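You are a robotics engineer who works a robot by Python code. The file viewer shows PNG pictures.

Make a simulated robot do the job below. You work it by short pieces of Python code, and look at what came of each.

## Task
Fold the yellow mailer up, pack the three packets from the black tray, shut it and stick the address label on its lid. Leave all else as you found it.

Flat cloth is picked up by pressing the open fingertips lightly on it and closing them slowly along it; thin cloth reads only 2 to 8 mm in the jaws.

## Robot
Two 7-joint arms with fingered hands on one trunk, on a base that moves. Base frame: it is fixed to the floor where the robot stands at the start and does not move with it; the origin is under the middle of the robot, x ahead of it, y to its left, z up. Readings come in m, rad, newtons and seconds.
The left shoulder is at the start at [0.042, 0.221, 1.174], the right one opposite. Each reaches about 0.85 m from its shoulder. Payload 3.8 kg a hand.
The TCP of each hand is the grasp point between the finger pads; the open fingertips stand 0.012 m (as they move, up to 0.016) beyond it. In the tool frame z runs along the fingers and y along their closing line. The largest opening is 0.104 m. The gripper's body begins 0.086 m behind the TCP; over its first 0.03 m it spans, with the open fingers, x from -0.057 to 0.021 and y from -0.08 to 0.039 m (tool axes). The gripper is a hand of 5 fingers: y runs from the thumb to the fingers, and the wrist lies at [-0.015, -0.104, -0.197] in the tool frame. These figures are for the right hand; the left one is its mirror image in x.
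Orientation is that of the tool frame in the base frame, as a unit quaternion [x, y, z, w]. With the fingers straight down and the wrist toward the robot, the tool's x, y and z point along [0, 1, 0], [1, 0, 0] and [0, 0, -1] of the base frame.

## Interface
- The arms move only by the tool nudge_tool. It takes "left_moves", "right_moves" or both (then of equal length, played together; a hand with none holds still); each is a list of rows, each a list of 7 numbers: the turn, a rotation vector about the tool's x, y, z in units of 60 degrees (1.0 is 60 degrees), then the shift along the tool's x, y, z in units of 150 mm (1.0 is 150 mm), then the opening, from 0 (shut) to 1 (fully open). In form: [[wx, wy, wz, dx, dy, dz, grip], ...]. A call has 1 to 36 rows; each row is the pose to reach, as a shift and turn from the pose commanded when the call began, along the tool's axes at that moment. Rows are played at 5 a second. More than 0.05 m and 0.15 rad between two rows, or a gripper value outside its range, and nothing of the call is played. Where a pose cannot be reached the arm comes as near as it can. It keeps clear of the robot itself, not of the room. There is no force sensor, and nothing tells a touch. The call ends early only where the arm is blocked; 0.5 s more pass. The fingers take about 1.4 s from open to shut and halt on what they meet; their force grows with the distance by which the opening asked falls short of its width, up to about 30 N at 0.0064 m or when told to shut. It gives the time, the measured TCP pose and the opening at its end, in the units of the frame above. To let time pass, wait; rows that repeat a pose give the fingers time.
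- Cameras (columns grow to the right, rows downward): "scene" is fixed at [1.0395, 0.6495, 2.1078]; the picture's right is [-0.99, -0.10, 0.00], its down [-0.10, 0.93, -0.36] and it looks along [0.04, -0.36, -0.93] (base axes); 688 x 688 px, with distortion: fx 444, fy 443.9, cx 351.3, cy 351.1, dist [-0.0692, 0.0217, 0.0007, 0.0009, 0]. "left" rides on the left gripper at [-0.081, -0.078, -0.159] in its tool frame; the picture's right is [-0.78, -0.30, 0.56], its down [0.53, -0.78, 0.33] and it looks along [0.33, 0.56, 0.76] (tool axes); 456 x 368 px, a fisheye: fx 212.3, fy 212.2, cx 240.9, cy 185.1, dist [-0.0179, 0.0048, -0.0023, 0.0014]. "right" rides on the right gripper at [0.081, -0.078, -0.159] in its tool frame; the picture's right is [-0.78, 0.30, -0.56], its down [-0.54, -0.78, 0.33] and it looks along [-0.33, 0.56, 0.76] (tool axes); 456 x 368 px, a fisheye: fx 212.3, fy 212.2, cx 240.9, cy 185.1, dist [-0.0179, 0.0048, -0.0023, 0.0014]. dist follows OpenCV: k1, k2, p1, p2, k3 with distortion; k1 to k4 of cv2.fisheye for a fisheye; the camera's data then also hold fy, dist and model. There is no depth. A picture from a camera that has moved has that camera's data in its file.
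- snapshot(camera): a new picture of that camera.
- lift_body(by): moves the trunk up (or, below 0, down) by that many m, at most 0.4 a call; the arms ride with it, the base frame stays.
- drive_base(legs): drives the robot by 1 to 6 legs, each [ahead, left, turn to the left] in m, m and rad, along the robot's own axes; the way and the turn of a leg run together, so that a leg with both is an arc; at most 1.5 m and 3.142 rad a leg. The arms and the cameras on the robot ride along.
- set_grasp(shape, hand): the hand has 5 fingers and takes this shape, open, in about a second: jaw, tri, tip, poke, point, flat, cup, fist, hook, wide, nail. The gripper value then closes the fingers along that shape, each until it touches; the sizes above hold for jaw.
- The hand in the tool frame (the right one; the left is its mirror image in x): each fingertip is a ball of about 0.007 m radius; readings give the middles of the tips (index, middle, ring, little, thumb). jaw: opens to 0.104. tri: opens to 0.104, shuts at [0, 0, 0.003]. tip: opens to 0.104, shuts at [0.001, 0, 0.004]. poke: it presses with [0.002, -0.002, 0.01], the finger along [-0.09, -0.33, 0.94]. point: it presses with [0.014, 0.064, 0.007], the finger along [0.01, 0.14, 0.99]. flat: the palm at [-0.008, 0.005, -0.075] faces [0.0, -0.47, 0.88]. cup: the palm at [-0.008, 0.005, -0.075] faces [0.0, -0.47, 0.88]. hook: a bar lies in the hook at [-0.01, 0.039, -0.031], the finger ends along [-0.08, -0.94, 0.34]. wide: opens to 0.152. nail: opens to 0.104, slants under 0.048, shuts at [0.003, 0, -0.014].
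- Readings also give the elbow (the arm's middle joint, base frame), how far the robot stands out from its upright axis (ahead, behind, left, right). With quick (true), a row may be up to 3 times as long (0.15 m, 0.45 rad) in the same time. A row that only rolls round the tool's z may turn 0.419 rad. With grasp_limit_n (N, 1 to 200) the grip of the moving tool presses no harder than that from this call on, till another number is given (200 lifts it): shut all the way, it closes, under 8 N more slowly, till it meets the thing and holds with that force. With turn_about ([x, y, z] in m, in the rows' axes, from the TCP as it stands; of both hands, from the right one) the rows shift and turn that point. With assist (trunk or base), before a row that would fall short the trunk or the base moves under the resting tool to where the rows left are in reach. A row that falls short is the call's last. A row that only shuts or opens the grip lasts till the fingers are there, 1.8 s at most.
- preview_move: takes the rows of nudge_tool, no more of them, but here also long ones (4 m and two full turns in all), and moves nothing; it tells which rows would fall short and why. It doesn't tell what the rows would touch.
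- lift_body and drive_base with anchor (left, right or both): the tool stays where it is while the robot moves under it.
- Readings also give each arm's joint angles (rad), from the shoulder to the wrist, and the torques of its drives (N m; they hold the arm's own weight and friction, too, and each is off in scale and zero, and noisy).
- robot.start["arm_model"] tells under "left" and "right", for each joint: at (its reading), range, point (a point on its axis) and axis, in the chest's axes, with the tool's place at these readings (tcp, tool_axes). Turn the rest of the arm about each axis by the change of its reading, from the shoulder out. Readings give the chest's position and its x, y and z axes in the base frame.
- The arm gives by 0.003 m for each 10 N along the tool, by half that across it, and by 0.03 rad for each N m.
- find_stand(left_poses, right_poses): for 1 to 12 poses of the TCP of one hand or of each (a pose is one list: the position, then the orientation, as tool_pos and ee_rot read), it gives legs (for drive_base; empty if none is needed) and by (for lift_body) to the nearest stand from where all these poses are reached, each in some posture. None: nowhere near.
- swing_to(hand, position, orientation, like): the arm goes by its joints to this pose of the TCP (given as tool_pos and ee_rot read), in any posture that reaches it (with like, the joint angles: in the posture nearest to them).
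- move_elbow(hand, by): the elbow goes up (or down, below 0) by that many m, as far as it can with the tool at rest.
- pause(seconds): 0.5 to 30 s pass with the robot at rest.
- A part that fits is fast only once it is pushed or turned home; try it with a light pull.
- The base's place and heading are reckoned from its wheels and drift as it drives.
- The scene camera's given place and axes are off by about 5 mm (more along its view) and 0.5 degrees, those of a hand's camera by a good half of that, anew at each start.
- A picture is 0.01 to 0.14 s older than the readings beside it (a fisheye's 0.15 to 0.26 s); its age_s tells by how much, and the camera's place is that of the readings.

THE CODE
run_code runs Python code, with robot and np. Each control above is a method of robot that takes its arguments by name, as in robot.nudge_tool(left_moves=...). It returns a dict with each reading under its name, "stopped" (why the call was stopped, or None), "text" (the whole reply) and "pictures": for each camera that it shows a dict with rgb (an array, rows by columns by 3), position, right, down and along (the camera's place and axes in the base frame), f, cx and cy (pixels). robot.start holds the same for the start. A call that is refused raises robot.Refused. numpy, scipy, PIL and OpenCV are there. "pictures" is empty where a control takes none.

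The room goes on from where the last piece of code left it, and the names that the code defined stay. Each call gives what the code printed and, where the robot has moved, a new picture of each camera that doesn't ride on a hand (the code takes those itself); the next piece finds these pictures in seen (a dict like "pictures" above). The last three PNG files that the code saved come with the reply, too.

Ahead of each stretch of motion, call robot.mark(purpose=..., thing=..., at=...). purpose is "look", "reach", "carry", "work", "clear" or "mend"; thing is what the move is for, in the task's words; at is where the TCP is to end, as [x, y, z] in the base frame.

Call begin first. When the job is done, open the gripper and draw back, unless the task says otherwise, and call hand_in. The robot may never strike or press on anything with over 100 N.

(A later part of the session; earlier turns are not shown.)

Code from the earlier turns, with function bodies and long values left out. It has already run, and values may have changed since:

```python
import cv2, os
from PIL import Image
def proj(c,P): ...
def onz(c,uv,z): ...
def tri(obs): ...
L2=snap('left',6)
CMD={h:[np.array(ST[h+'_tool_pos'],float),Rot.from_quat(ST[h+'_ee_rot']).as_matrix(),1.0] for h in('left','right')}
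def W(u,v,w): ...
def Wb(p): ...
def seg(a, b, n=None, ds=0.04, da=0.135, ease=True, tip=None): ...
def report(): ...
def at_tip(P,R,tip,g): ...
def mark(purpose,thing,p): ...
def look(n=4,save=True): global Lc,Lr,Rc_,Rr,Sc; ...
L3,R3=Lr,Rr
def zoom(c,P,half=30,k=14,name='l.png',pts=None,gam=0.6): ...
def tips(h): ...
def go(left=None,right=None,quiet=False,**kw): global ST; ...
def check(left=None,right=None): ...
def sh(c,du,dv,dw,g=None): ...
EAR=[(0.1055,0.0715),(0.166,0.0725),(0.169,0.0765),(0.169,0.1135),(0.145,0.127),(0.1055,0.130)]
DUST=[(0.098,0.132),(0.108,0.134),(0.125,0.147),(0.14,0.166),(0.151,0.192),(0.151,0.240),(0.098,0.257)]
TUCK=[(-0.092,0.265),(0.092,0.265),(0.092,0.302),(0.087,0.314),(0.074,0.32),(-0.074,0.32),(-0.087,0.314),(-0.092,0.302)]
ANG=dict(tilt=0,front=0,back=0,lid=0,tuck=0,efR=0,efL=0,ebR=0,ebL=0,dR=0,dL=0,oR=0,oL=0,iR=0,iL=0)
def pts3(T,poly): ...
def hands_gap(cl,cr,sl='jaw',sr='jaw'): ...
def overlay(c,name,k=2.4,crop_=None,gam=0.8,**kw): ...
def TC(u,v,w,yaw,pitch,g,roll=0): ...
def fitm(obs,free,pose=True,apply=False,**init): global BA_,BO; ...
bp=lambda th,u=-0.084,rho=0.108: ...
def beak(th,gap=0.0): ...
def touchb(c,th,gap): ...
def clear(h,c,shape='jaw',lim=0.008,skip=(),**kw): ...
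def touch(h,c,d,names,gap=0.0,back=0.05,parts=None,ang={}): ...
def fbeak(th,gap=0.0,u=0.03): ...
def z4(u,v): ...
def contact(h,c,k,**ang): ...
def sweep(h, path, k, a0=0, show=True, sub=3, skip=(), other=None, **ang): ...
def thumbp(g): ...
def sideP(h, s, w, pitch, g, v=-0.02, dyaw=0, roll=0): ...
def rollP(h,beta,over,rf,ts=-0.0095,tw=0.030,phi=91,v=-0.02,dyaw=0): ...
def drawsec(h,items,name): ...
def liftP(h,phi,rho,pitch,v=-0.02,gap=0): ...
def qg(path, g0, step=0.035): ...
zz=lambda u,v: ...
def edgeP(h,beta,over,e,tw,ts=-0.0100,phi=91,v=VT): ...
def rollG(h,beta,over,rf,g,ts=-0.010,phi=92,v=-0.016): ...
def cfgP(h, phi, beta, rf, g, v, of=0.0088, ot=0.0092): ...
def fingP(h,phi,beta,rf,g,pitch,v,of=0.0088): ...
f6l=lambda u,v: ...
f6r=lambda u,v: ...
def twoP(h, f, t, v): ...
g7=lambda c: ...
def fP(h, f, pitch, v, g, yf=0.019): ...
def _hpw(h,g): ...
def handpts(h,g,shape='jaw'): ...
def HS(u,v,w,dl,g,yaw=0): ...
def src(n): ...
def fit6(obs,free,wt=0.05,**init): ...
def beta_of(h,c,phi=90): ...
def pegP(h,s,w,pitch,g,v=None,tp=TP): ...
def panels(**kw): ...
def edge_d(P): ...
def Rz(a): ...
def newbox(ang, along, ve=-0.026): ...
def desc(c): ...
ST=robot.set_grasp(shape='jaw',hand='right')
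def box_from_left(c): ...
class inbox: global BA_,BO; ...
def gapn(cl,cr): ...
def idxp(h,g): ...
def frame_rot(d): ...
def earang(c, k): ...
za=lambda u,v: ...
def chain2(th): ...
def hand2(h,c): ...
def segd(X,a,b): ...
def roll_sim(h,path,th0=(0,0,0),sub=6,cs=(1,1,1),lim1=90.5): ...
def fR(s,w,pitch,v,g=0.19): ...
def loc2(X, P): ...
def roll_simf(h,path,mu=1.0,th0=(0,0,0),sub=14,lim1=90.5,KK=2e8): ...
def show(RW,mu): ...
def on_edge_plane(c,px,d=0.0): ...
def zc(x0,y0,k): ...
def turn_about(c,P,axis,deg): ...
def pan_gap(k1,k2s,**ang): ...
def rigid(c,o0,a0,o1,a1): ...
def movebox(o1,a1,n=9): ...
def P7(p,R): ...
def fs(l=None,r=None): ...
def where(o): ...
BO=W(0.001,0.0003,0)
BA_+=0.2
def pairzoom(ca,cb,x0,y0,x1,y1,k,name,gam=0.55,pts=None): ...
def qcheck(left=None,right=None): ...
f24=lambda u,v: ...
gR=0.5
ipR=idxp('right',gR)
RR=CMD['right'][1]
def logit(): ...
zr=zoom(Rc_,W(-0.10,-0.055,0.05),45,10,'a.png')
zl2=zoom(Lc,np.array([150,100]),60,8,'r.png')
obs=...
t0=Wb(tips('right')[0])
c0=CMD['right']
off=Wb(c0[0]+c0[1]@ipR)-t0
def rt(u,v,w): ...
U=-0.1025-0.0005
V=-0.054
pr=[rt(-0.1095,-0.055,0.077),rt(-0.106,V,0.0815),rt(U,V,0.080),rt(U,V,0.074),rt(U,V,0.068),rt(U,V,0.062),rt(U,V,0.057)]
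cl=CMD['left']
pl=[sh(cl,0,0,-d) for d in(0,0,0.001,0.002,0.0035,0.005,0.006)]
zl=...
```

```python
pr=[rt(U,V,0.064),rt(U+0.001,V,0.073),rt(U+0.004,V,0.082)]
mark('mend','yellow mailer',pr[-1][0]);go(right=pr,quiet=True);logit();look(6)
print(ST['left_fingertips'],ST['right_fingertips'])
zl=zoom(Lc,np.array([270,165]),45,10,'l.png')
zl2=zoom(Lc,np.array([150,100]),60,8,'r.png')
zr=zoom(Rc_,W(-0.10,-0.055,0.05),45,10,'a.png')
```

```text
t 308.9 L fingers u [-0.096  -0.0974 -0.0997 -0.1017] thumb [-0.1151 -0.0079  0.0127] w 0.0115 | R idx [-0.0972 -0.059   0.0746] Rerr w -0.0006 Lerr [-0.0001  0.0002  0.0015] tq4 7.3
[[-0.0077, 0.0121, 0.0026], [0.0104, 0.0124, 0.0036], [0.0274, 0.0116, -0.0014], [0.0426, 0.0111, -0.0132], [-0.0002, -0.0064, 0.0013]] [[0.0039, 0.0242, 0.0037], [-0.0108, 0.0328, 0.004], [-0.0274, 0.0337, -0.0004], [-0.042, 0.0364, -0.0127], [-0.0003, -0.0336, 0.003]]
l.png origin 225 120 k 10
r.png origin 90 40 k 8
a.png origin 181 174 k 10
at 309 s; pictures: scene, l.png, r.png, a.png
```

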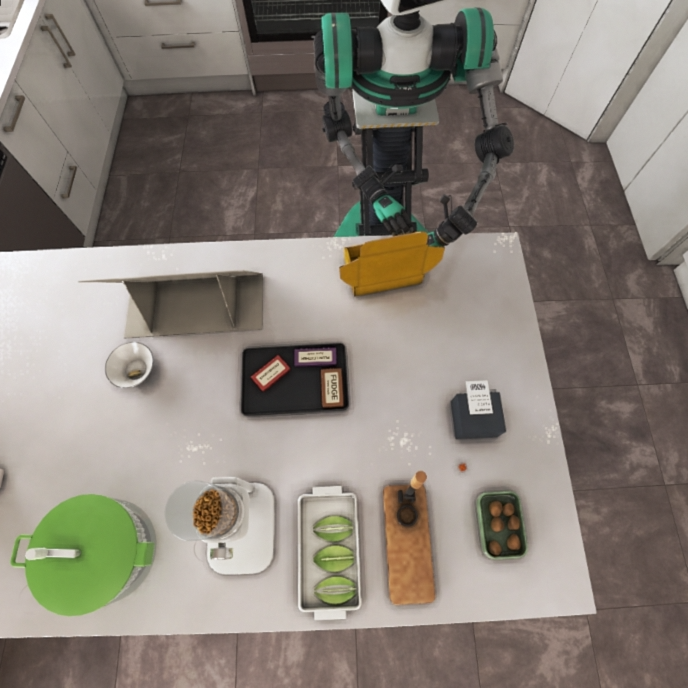

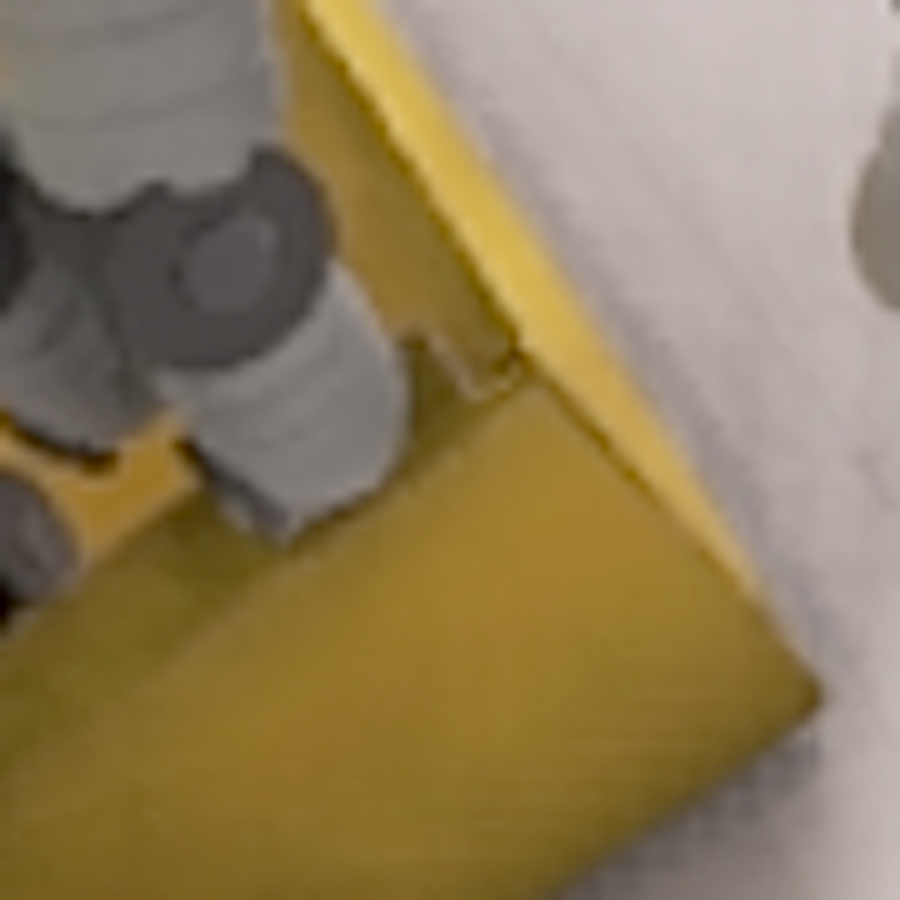

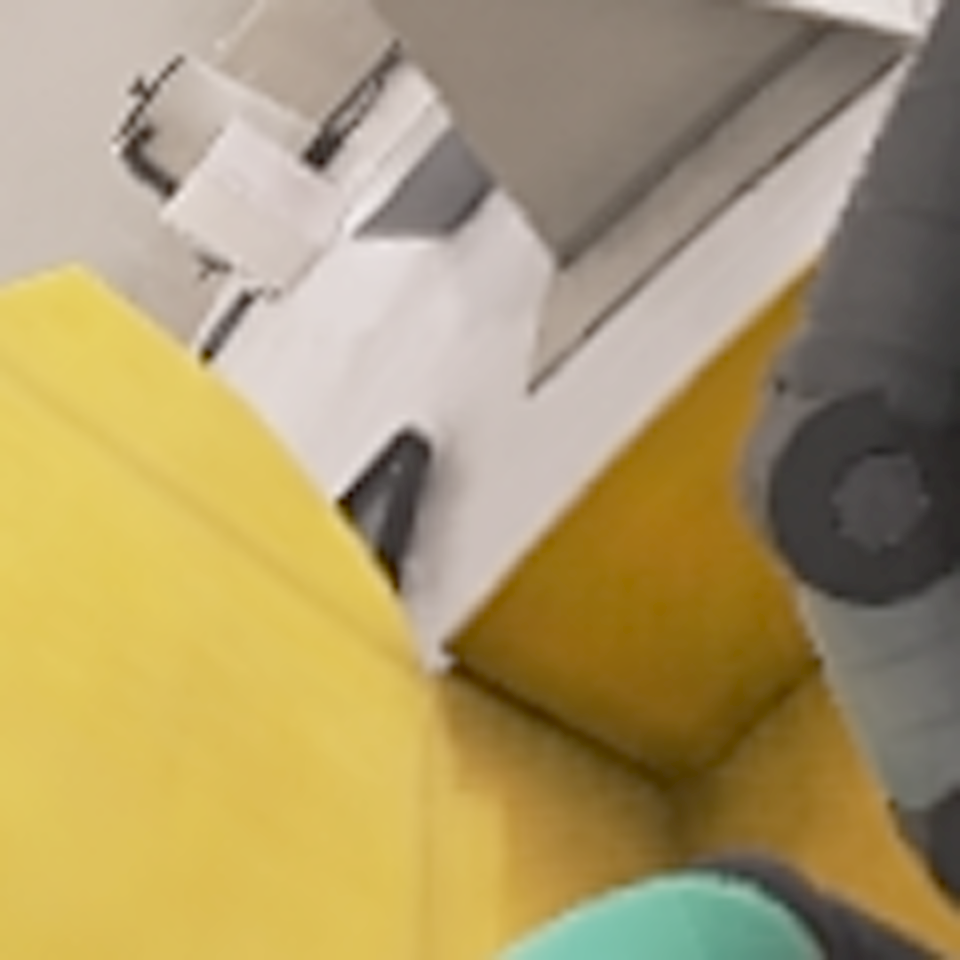

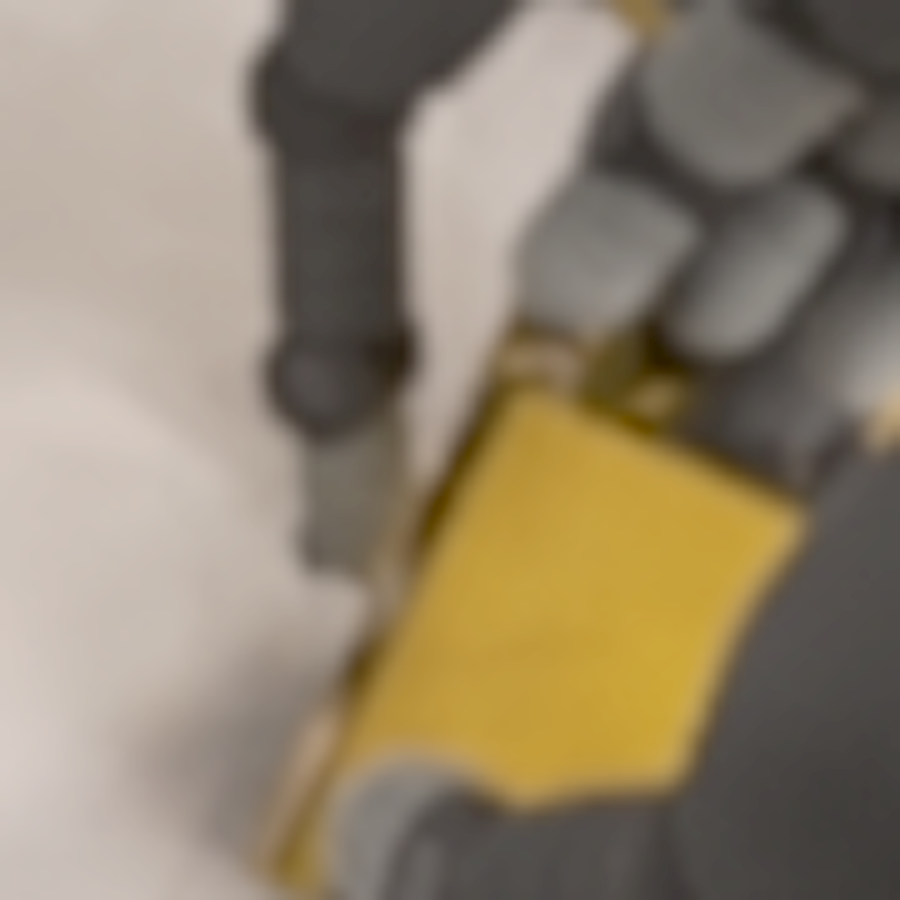

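```python
obs=[(Lc,'base',(-.108,-.0695),zl(820,695)),(Lc,'back',(.1055,.131),zl2(445,665)),(Lc,'base',(.101,.067),zl2(678,782)),
(Lc,'front',(-.1055,-.133),zl(518,350)),(Lc,'oL',(-.171,-.0695),zl(530,380)),(Lc,'sL',(-.178,-.067),zl(420,330)),
(Rc_,'base',(-.1055,-.069),zr(290,880)),(Rc_,'front',(-.1055,-.133),zr(515,385))]
x=fit6(obs,['front','back','oL','stL'])
r=fitm(obs,['front','back','oL','stL'],apply=True)
print(BO,BA_);report();print(np.round(Wb(tips('left')),4).tolist());print(np.round(Wb(tips('right')),4).tolist())
tp=tips('right')[0]
line=np.array([tp-[0,0,d] for d in np.arange(0,0.011,0.0035)])
zl=zoom(Lc,np.array([262,162]),24,18,'l.png',pts=line)
zr=zoom(Rc_,W(-0.10,-0.06,0.068),24,18,'r.png',pts=line)
```

```text
du,dv,dw mm [0.5 9.3 1.7] rot u,v,w [-0.  -0.2  6.3] {'front': 88.6, 'back': 83.3, 'oL': 90.1, 'stL': 26.6} res [0.4 2.3 0.7 1.1 1.1 0.4 2.2 0.3]
du,dv mm, turn [1.  9.5 6.2] {'front': np.float64(88.7), 'back': np.float64(83.4), 'oL': np.float64(90.4), 'stL': np.float64(26.8)} res [0.6 1.3 1.6 0.7 1.1 0.4 2.8 1.6]
[ 1.0216 -0.1086  0.9   ] 17.055975144597863
left box [-0.111  -0.0046  0.014 ] err [-0.0001  0.0002  0.0015] rot [ 0.0035 -0.0048 -0.0031] w 0.0115 q [1.005, 0.23, -0.848, 1.054, 1.3, -1.276, -0.953] tq [13.96, 0.18, 4.42, 4.14, 0.28, 0.17, 0.0]
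right box [-0.0982 -0.0762  0.0599] err [-0.0009  0.0003 -0.0006] rot [ 0.0028 -0.0023  0.003 ] w 0.0478 q [-0.136, -0.024, -0.244, 2.042, -2.656, 0.522, 2.831] tq [5.73, -2.37, 0.13, 7.26, -0.02, -0.72, -0.06]
[[-0.099, -0.0125, 0.0114], [-0.0984, 0.0056, 0.0105], [-0.0989, 0.0226, 0.0156], [-0.0992, 0.0377, 0.0274], [-0.1174, -0.0047, 0.0127]]
[[-0.1051, -0.0575, 0.0746], [-0.0923, -0.0465, 0.077], [-0.0754, -0.0434, 0.077], [-0.0575, -0.0445, 0.0842], [-0.0964, -0.0988, 0.0349]]
l.png origin 238 138 k 18
r.png origin 216 185 k 18
at 309 s; pictures: l.png, r.png
```

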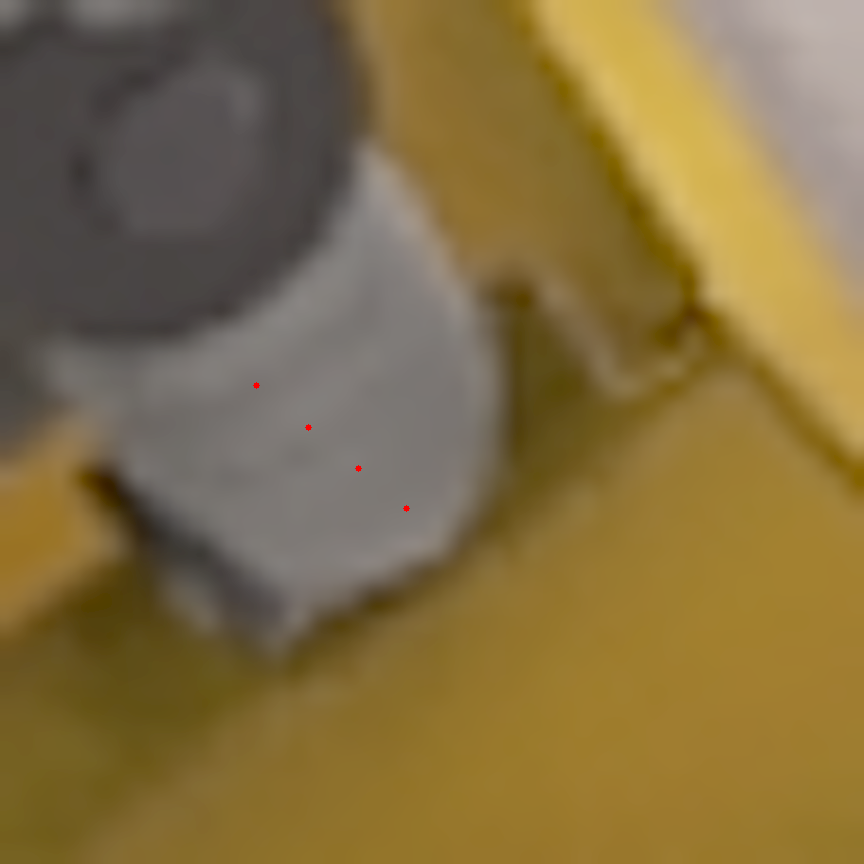

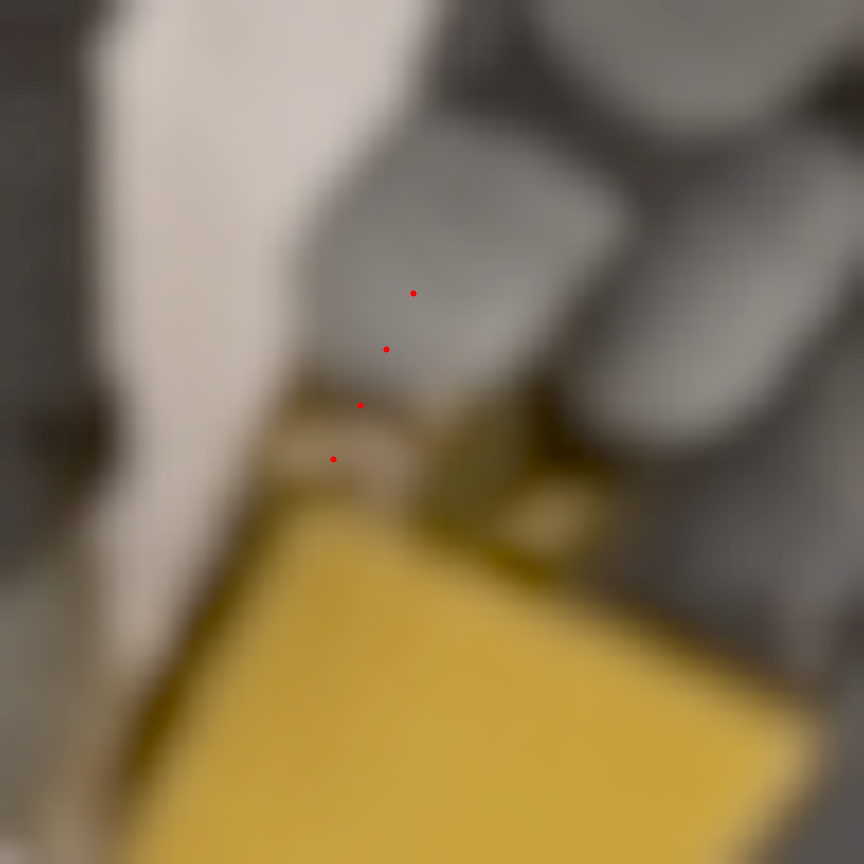

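```python
print(EAR,DUST,TUCK)
for b in(90,87,85,83):
    T,poly=panels(back=b)['ebL'];print(b,np.round(pts3(T,poly),4).tolist())
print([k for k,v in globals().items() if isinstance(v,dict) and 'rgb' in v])
import os;print(sorted(os.listdir('.')))
```

```text
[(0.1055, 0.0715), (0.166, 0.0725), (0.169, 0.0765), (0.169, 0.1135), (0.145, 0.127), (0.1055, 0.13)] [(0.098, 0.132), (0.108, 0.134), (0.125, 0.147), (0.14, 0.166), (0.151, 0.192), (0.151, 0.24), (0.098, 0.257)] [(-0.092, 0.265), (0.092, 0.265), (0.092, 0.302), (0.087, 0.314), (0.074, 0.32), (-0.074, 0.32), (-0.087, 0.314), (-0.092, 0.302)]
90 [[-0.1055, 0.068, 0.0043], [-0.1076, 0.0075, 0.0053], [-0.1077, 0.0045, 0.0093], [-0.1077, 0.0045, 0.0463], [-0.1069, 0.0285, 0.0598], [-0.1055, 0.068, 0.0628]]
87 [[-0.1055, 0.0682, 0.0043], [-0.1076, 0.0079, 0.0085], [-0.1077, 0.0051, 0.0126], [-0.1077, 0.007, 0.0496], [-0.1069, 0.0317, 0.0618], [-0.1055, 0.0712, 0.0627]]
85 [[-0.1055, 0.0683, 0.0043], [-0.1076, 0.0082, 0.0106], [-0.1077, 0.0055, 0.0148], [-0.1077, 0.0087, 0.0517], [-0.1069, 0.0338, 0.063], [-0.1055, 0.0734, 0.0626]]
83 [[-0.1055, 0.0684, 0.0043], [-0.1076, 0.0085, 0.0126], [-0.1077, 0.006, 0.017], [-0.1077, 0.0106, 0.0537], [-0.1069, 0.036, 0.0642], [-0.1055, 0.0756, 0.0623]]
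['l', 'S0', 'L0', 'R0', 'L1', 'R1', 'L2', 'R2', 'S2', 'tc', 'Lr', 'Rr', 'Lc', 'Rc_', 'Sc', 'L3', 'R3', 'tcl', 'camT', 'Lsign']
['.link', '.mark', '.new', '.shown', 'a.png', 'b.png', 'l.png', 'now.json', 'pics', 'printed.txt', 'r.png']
at 309 s; pictures: none, as the robot has not moved
```

```python
print(sorted(os.listdir('pics'))[:10],len(os.listdir('pics')))
ims=[globals()[k]['rgb'] for k in('R0','L1','R1','L2','R2','L3','R3','Lsign','tcl')]
ims=[cv2.resize(i,(456,368)) for i in ims]
Image.fromarray(np.vstack([np.hstack(ims[i:i+3]) for i in(0,3,6)])).save('a.png')
```

```text
['000_left.json', '000_left.png', '000_right.json', '000_right.png', '000_scene.json', '000_scene.png', '001_scene.json', '001_scene.png', '002_scene.json', '002_scene.png'] 2304
at 309 s; pictures: a.png
```

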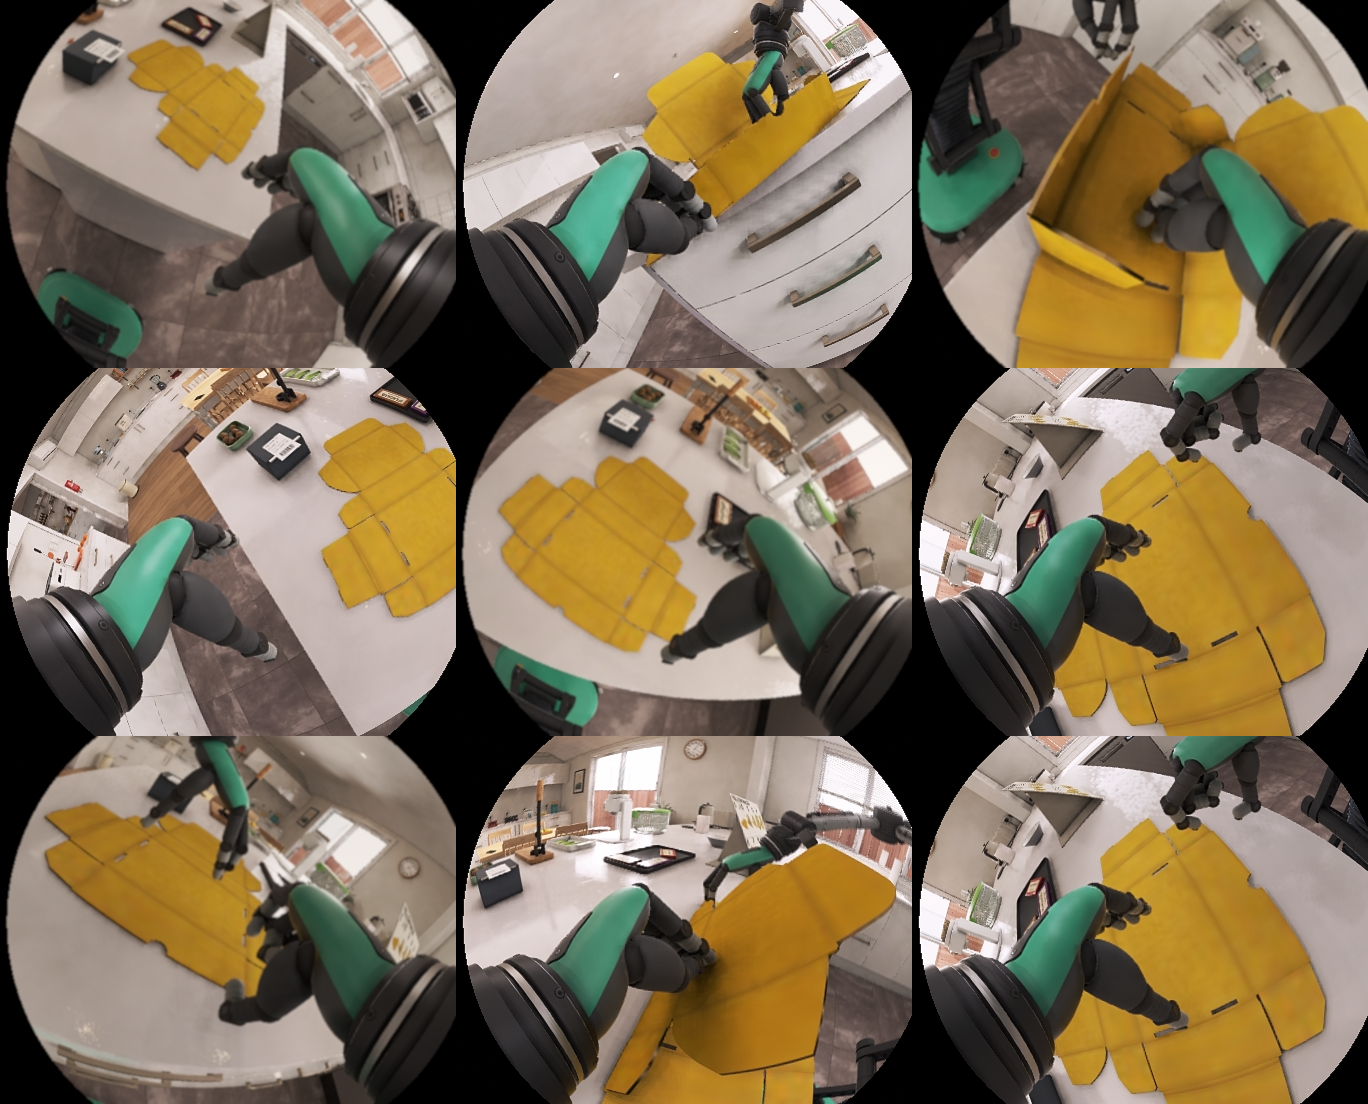

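```python
c=L3
a=onz(c,np.array([300.,272]),0.902);b=onz(c,np.array([245.,298]),0.902);a=np.ravel(a);b=np.ravel(b)
ex=(b-a)/np.linalg.norm(b-a);ey=np.cross([0,0,1],ex);o=(a+b)/2
X,Y=np.meshgrid(np.arange(-0.075,0.075,0.000125),np.arange(-0.025,0.025,0.000125))
P=o+X[...,None]*ex-Y[...,None]*ey
uv=proj(c,P.reshape(-1,3)).reshape(*X.shape,2).astype(np.float32)
im=cv2.remap(c['rgb'],uv[...,0],uv[...,1],cv2.INTER_CUBIC);im=(255*(im/255.)**0.7).astype(np.uint8)
for k in range(0,400,40): im[k,:15]=255
Image.fromarray(im).save('a.png')
print(c['position']-o,ex,ey)
zoom(L2,np.array([345,215]),35,13,'l.png',gam=0.8)
```

```text
[-0.0305 -0.0978  0.2092] [0.0449 0.999  0.    ] [-0.999   0.0449  0.    ]
l.png origin 310 180 k 13
at 309 s; pictures: a.png, l.png
```

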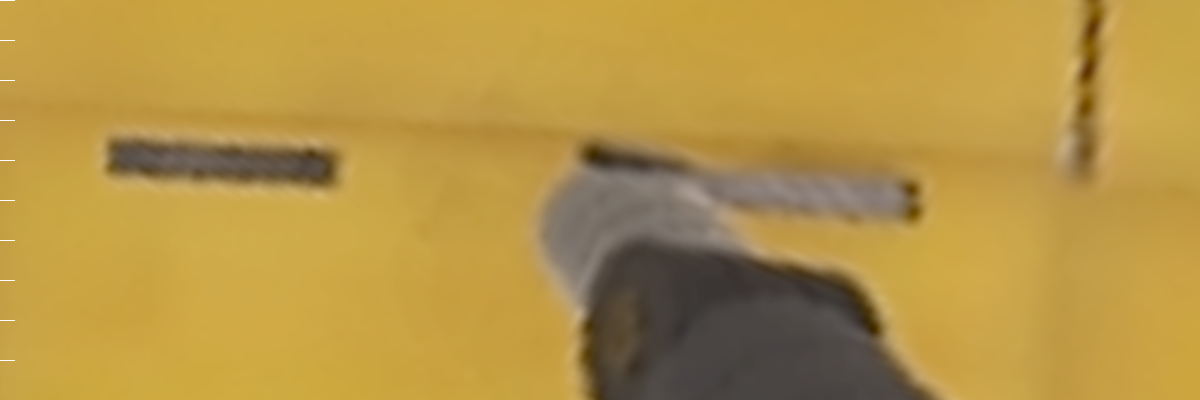

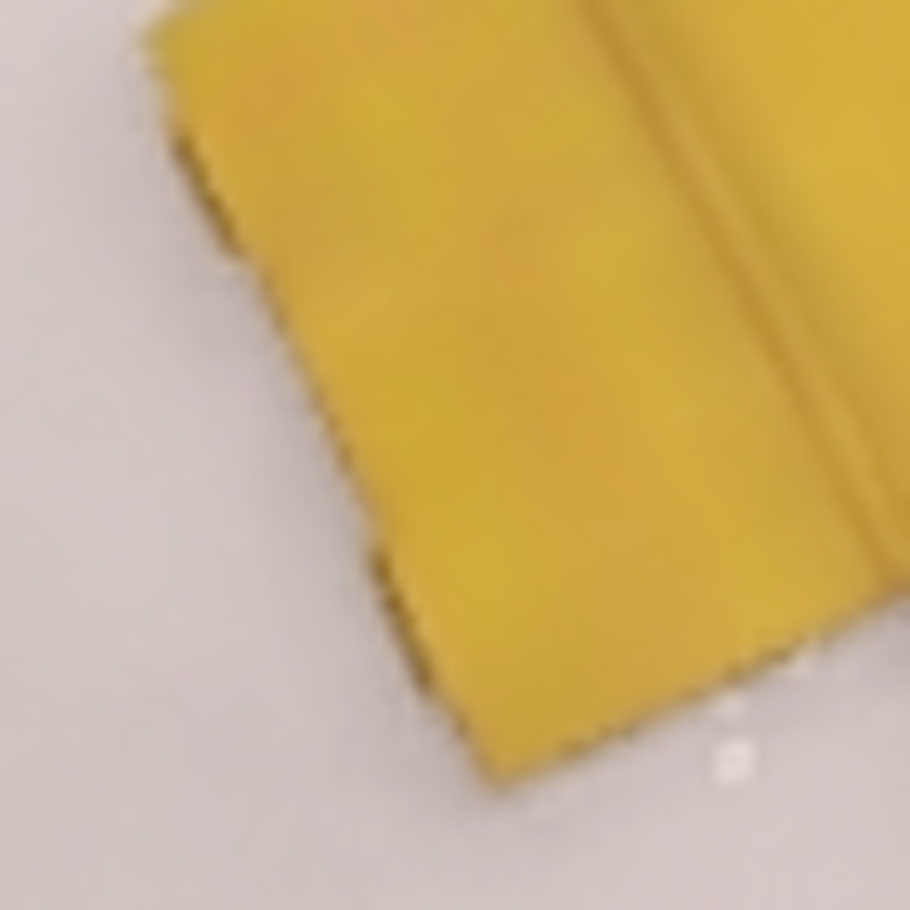

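```python
ANG.update(stL=60,back=85,lid=10,front=89)
cl=CMD['left'];tl=TC(-0.1055,-0.0046,0.016,0,0,0.12)
pl=[[c[0],c[1],0.12] for c in seg(cl,tl,3,ease=False)]+[tl]
gR=0.56;ipR=idxp('right',gR)
tr=rt(-0.1015,-0.055,0.083)
pr=[[c[0],c[1],gR] for c in seg(CMD['right'],tr,3,ease=False)]+[tr]
print([hands_gap(a,b) for a,b in zip(pl,pr)])
if check(pl,pr):
    mark('mend','yellow mailer',tl[0]);go(left=pl,right=pr,quiet=True);logit();look(6)
    print(ST['left_fingertips'],ST['right_fingertips'])
    tp=tips('right')[0]
    line=np.array([tp-[0,0,d] for d in(0,0.007,0.0115,0.0155,0.019)])
    zl=zoom(Lc,W(-0.104,-0.06,0.068),32,14,'l.png',pts=line)
    zr=zoom(Rc_,W(-0.104,-0.06,0.068),32,14,'r.png',pts=line)
    overlay(Lc,'a.png')
```

```text
['index-ring 12', 'index-ring 14', 'index-ring 16', 'index-ring 16']
t 310.2 L fingers u [-0.0927 -0.0925 -0.095  -0.0929] thumb [-0.114  -0.0055  0.0154] w 0.0141 | R idx [-0.1003 -0.0533  0.0799] Rerr w -0.0014 Lerr [-0.0005 -0.0003  0.0002] tq4 7.5
[[-0.0059, 0.0133, 0.0025], [0.0116, 0.0135, 0.0034], [0.028, 0.0109, 0.0006], [0.0424, 0.0129, -0.0131], [-0.0007, -0.008, 0.0008]] [[0.0043, 0.0358, 0.0046], [-0.0117, 0.0366, 0.0031], [-0.0284, 0.0358, 0.0003], [-0.0417, 0.039, -0.0117], [0.0006, -0.0369, 0.0032]]
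l.png origin 232 132 k 14
r.png origin 199 169 k 14
at 310 s; pictures: scene, l.png, r.png, a.png
```

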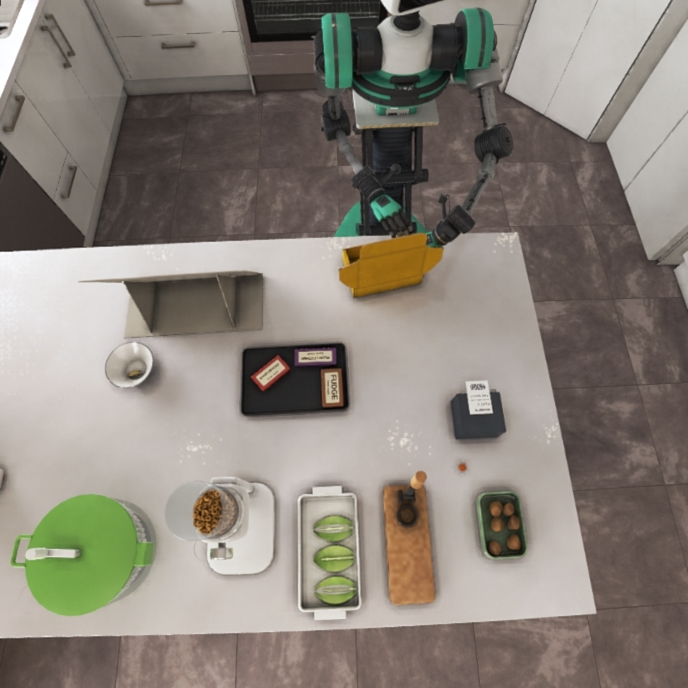

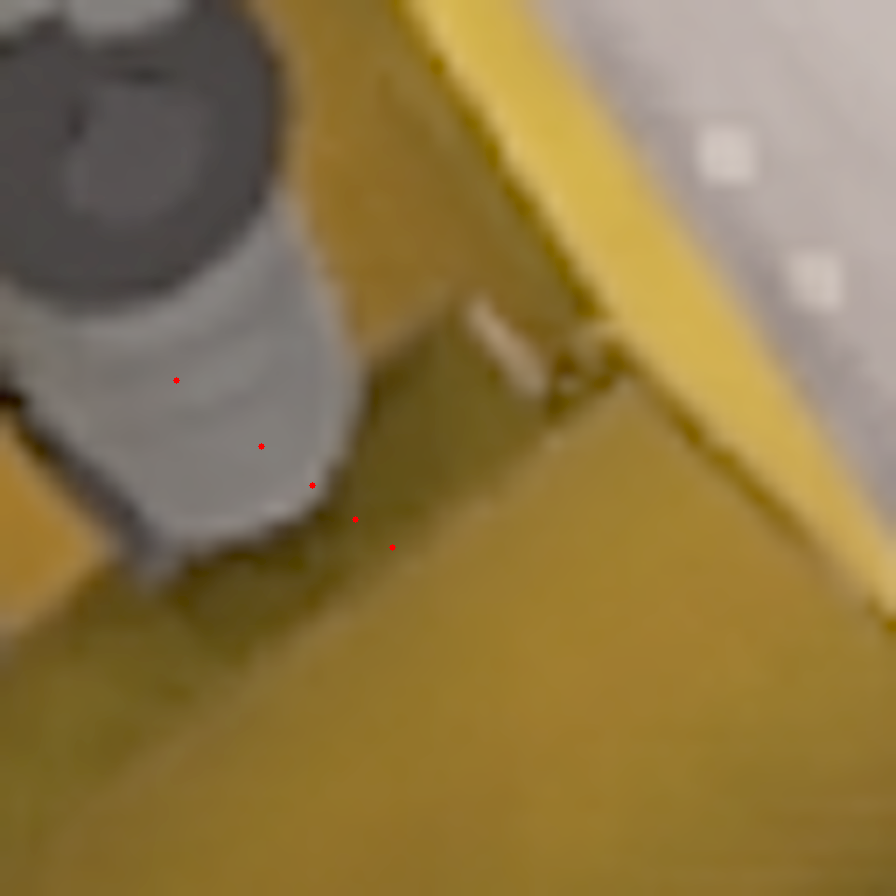

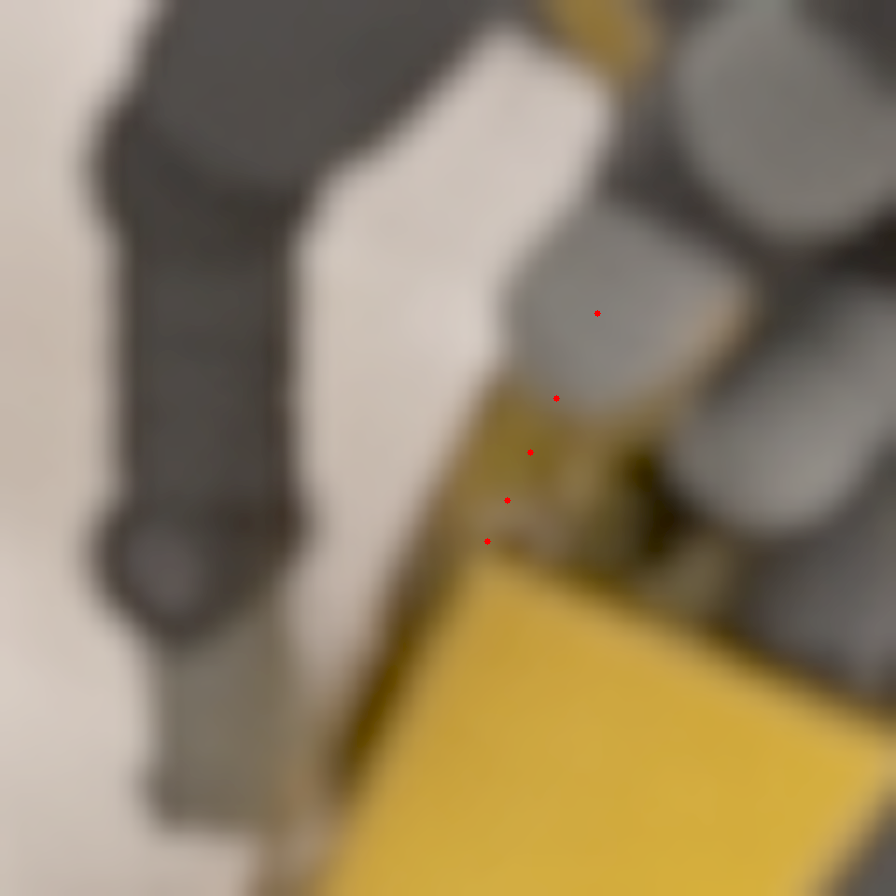

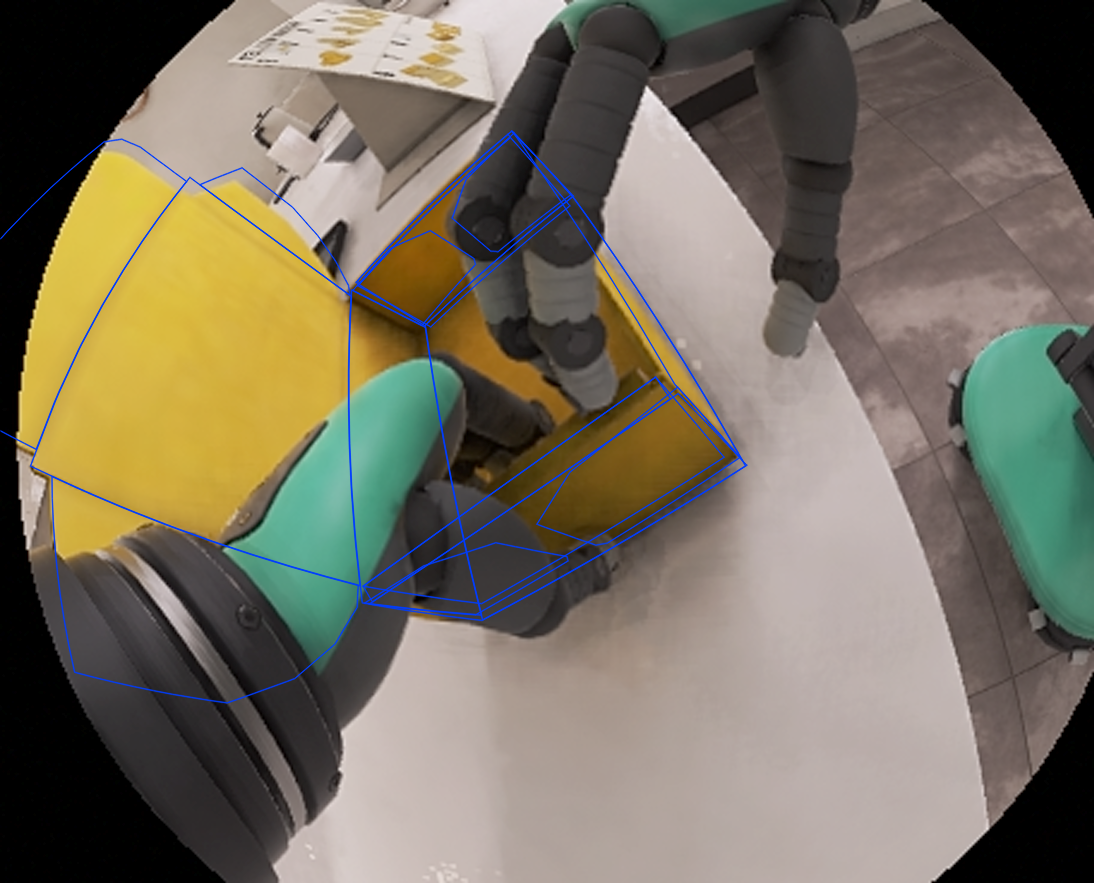

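```python
cl=CMD['left'];tl=TC(-0.1008,-0.0046,0.016,1.5,0,0.17)
pl=[[c[0],c[1],0.17] for c in seg(cl,tl,2,ease=False)]+[tl]
mark('mend','yellow mailer',tl[0]);go(left=pl,quiet=True);logit();look(6)
print(ST['left_fingertips'],ST['right_fingertips'])
tp=tips('right')[0]
line=np.array([tp-[0,0,d] for d in(0,0.007,0.0115,0.0155,0.019)])
zl=zoom(Lc,W(-0.104,-0.06,0.068),32,14,'l.png',pts=line)
zr=zoom(Rc_,W(-0.104,-0.06,0.068),32,14,'r.png',pts=line)
overlay(Lc,'a.png')
```

```text
t 311.2 L fingers u [-0.085  -0.086  -0.0866 -0.0863] thumb [-0.1112 -0.0052  0.0138] w 0.0188 | R idx [-0.1004 -0.0532  0.0799] Rerr w -0.0014 Lerr [ 0.0005 -0.0003  0.    ] tq4 7.6
[[-0.0064, 0.0151, 0.0028], [0.0111, 0.0145, 0.003], [0.0279, 0.0143, 0.0003], [0.0424, 0.015, -0.0127], [-0.0001, -0.0109, 0.0022]] [[0.0043, 0.0358, 0.0046], [-0.0117, 0.0366, 0.0031], [-0.0284, 0.0358, 0.0003], [-0.0417, 0.039, -0.0117], [0.0006, -0.0369, 0.0032]]
l.png origin 236 141 k 14
r.png origin 199 169 k 14
at 311 s; pictures: scene, l.png, r.png, a.png
```

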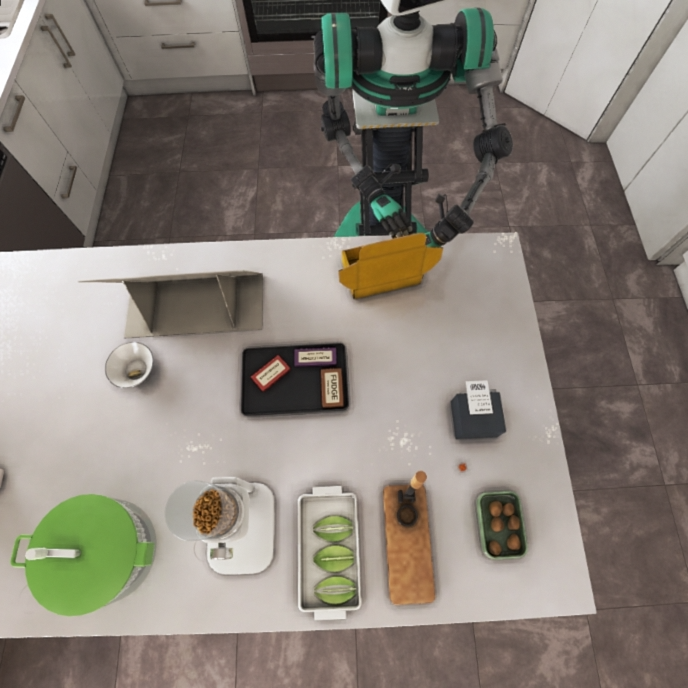

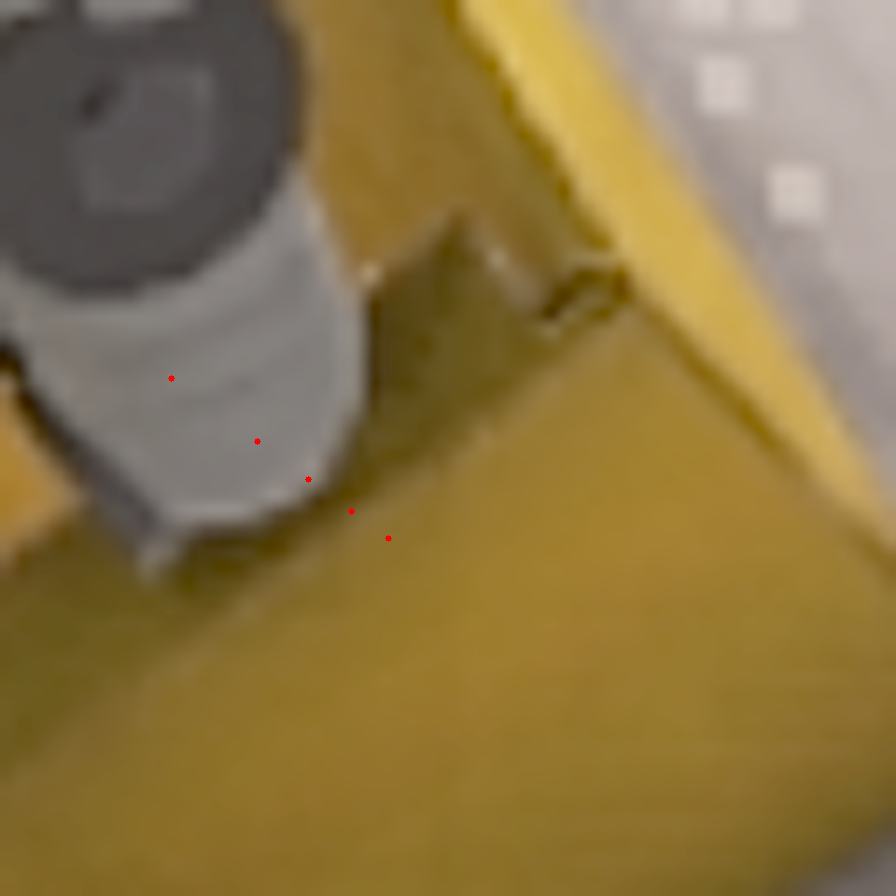

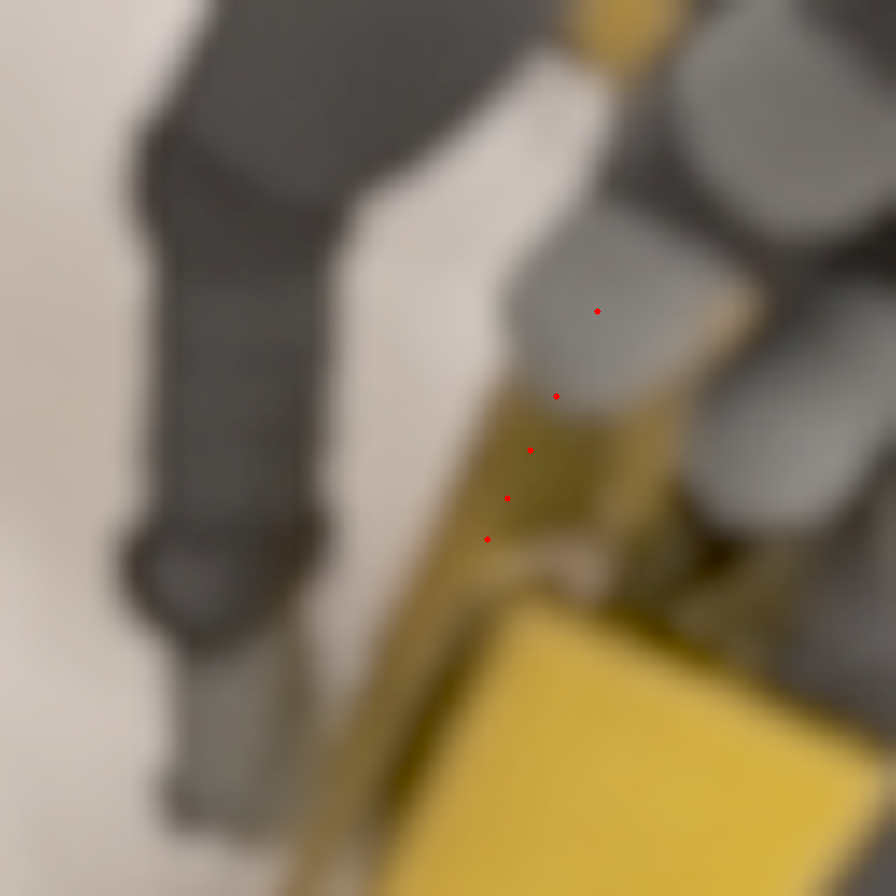

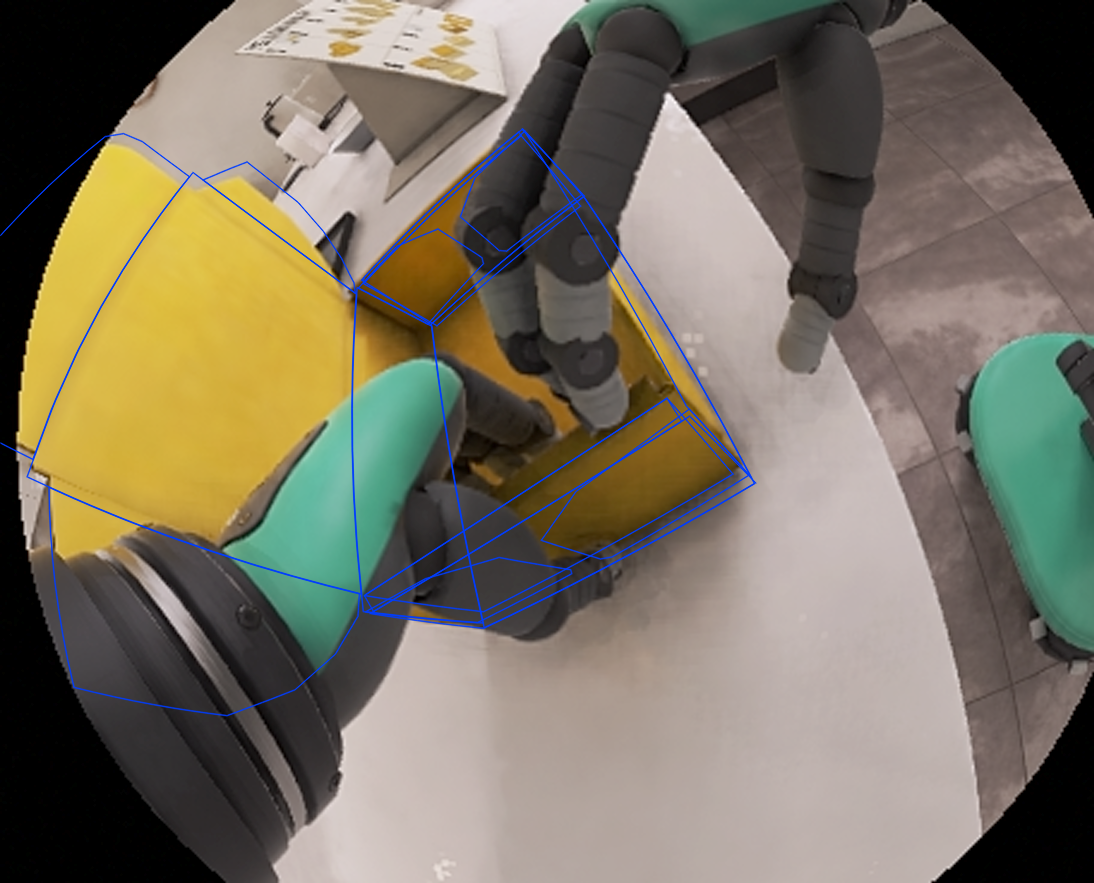

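```python
obs=[(Lc,'base',(-.108,-.0695),f24(744,466)),(Lc,'back',(.1055,.131),f24(353,296)),(Lc,'base',(.101,.067),f24(425,330)),
(Lc,'front',(-.1055,-.133),zl(622,262)),(Lc,'oL',(-.171,-.0695),zl(630,312)),(Lc,'sL',(-.178,-.067),zl(465,212)),
(Rc_,'front',(-.1055,-.133),zr(522,598)),(Rc_,'sL',(-.178,-.067),zr(590,555))]
x=fit6(obs,['front','oL','stL'])
r=fitm(obs,['front','oL','stL'],apply=True)
print(BO,BA_);print(np.round(Wb(tips('left')),4).tolist());print(np.round(Wb(tips('right')),4).tolist())
q=tri([(Lc,zl(465,212)),(Rc_,zr(590,550))]);print('apex',Wb(q[0] if isinstance(q,tuple) else q))
q=tri([(Lc,zl(622,262)),(Rc_,zr(522,598))]);print('front corner',Wb(q[0] if isinstance(q,tuple) else q))
print(desc(CMD['left']))
```

```text
du,dv,dw mm [ 6.1  4.5 -1.4] rot u,v,w [-0.2  0.1  1.9] {'front': 88.3, 'oL': 91.1, 'stL': 44.9} res [0.4 1.2 1.7 0.1 0.8 1.4 0.2 0.5]
du,dv mm, turn [6.  4.3 1.8] {'front': np.float64(88.3), 'oL': np.float64(90.9), 'stL': np.float64(52.3)} res [0.4 2.3 0.7 0.2 0.7 1.6 1.  0.6]
[ 1.0261 -0.1028  0.9   ] 18.837321407271666
[[-0.0915, -0.0123, 0.0132], [-0.0919, 0.0052, 0.013], [-0.092, 0.022, 0.0158], [-0.0912, 0.0365, 0.0288], [-0.1174, -0.0058, 0.0138]]
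[[-0.1081, -0.0541, 0.0799], [-0.0927, -0.05, 0.078], [-0.076, -0.0478, 0.0757], [-0.0596, -0.0492, 0.0834], [-0.1001, -0.1073, 0.0309]]
apex [-0.1014 -0.0664  0.0681]
front corner [-0.1049 -0.0707  0.0639]
(array([-0.107 , -0.0055,  0.016 ]), 'yaw -0 pitch 0 g 0.17')
at 311 s; pictures: none, as the robot has not moved
```

```python
c0=CMD['right']
pr=[sh(c0,0.004,0,0.0005),sh(c0,0.0062,0,-0.002),sh(c0,0.0064,0,-0.007),sh(c0,0.0066,-0.0005,-0.011),sh(c0,0.0068,-0.001,-0.014)]
print([hands_gap(CMD['left'],b) for b in pr])
mark('work','yellow mailer',pr[-1][0]);go(right=pr,quiet=True);logit();print(ST['right_fingertips'][0])
look(6);L1=Lc;R1=Rc_
tp=tips('right')[0]
line=np.array([tp-[0,0,d] for d in(0,0.007)])
zl=zoom(Lc,W(-0.104,-0.06,0.068),32,14,'l.png',pts=line)
zr=zoom(Rc_,W(-0.104,-0.06,0.068),32,14,'r.png',pts=line)
```

```text
['index-ring 16', 'index-ring 17', 'index-ring 18', 'index-ring 19', 'index-ring 20']
t 312.7 L fingers u [-0.0937 -0.0928 -0.0942 -0.092 ] thumb [-0.118  -0.0072  0.0146] w 0.0175 | R idx [-0.1044 -0.0547  0.0737] Rerr w 0.0033 Lerr [-0.0003 -0.0013 -0.0002] tq4 4.8
[0.0063, 0.0388, 0.0042]
l.png origin 228 133 k 14
r.png origin 204 161 k 14
at 313 s; pictures: scene, a.png, l.png, r.png
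```

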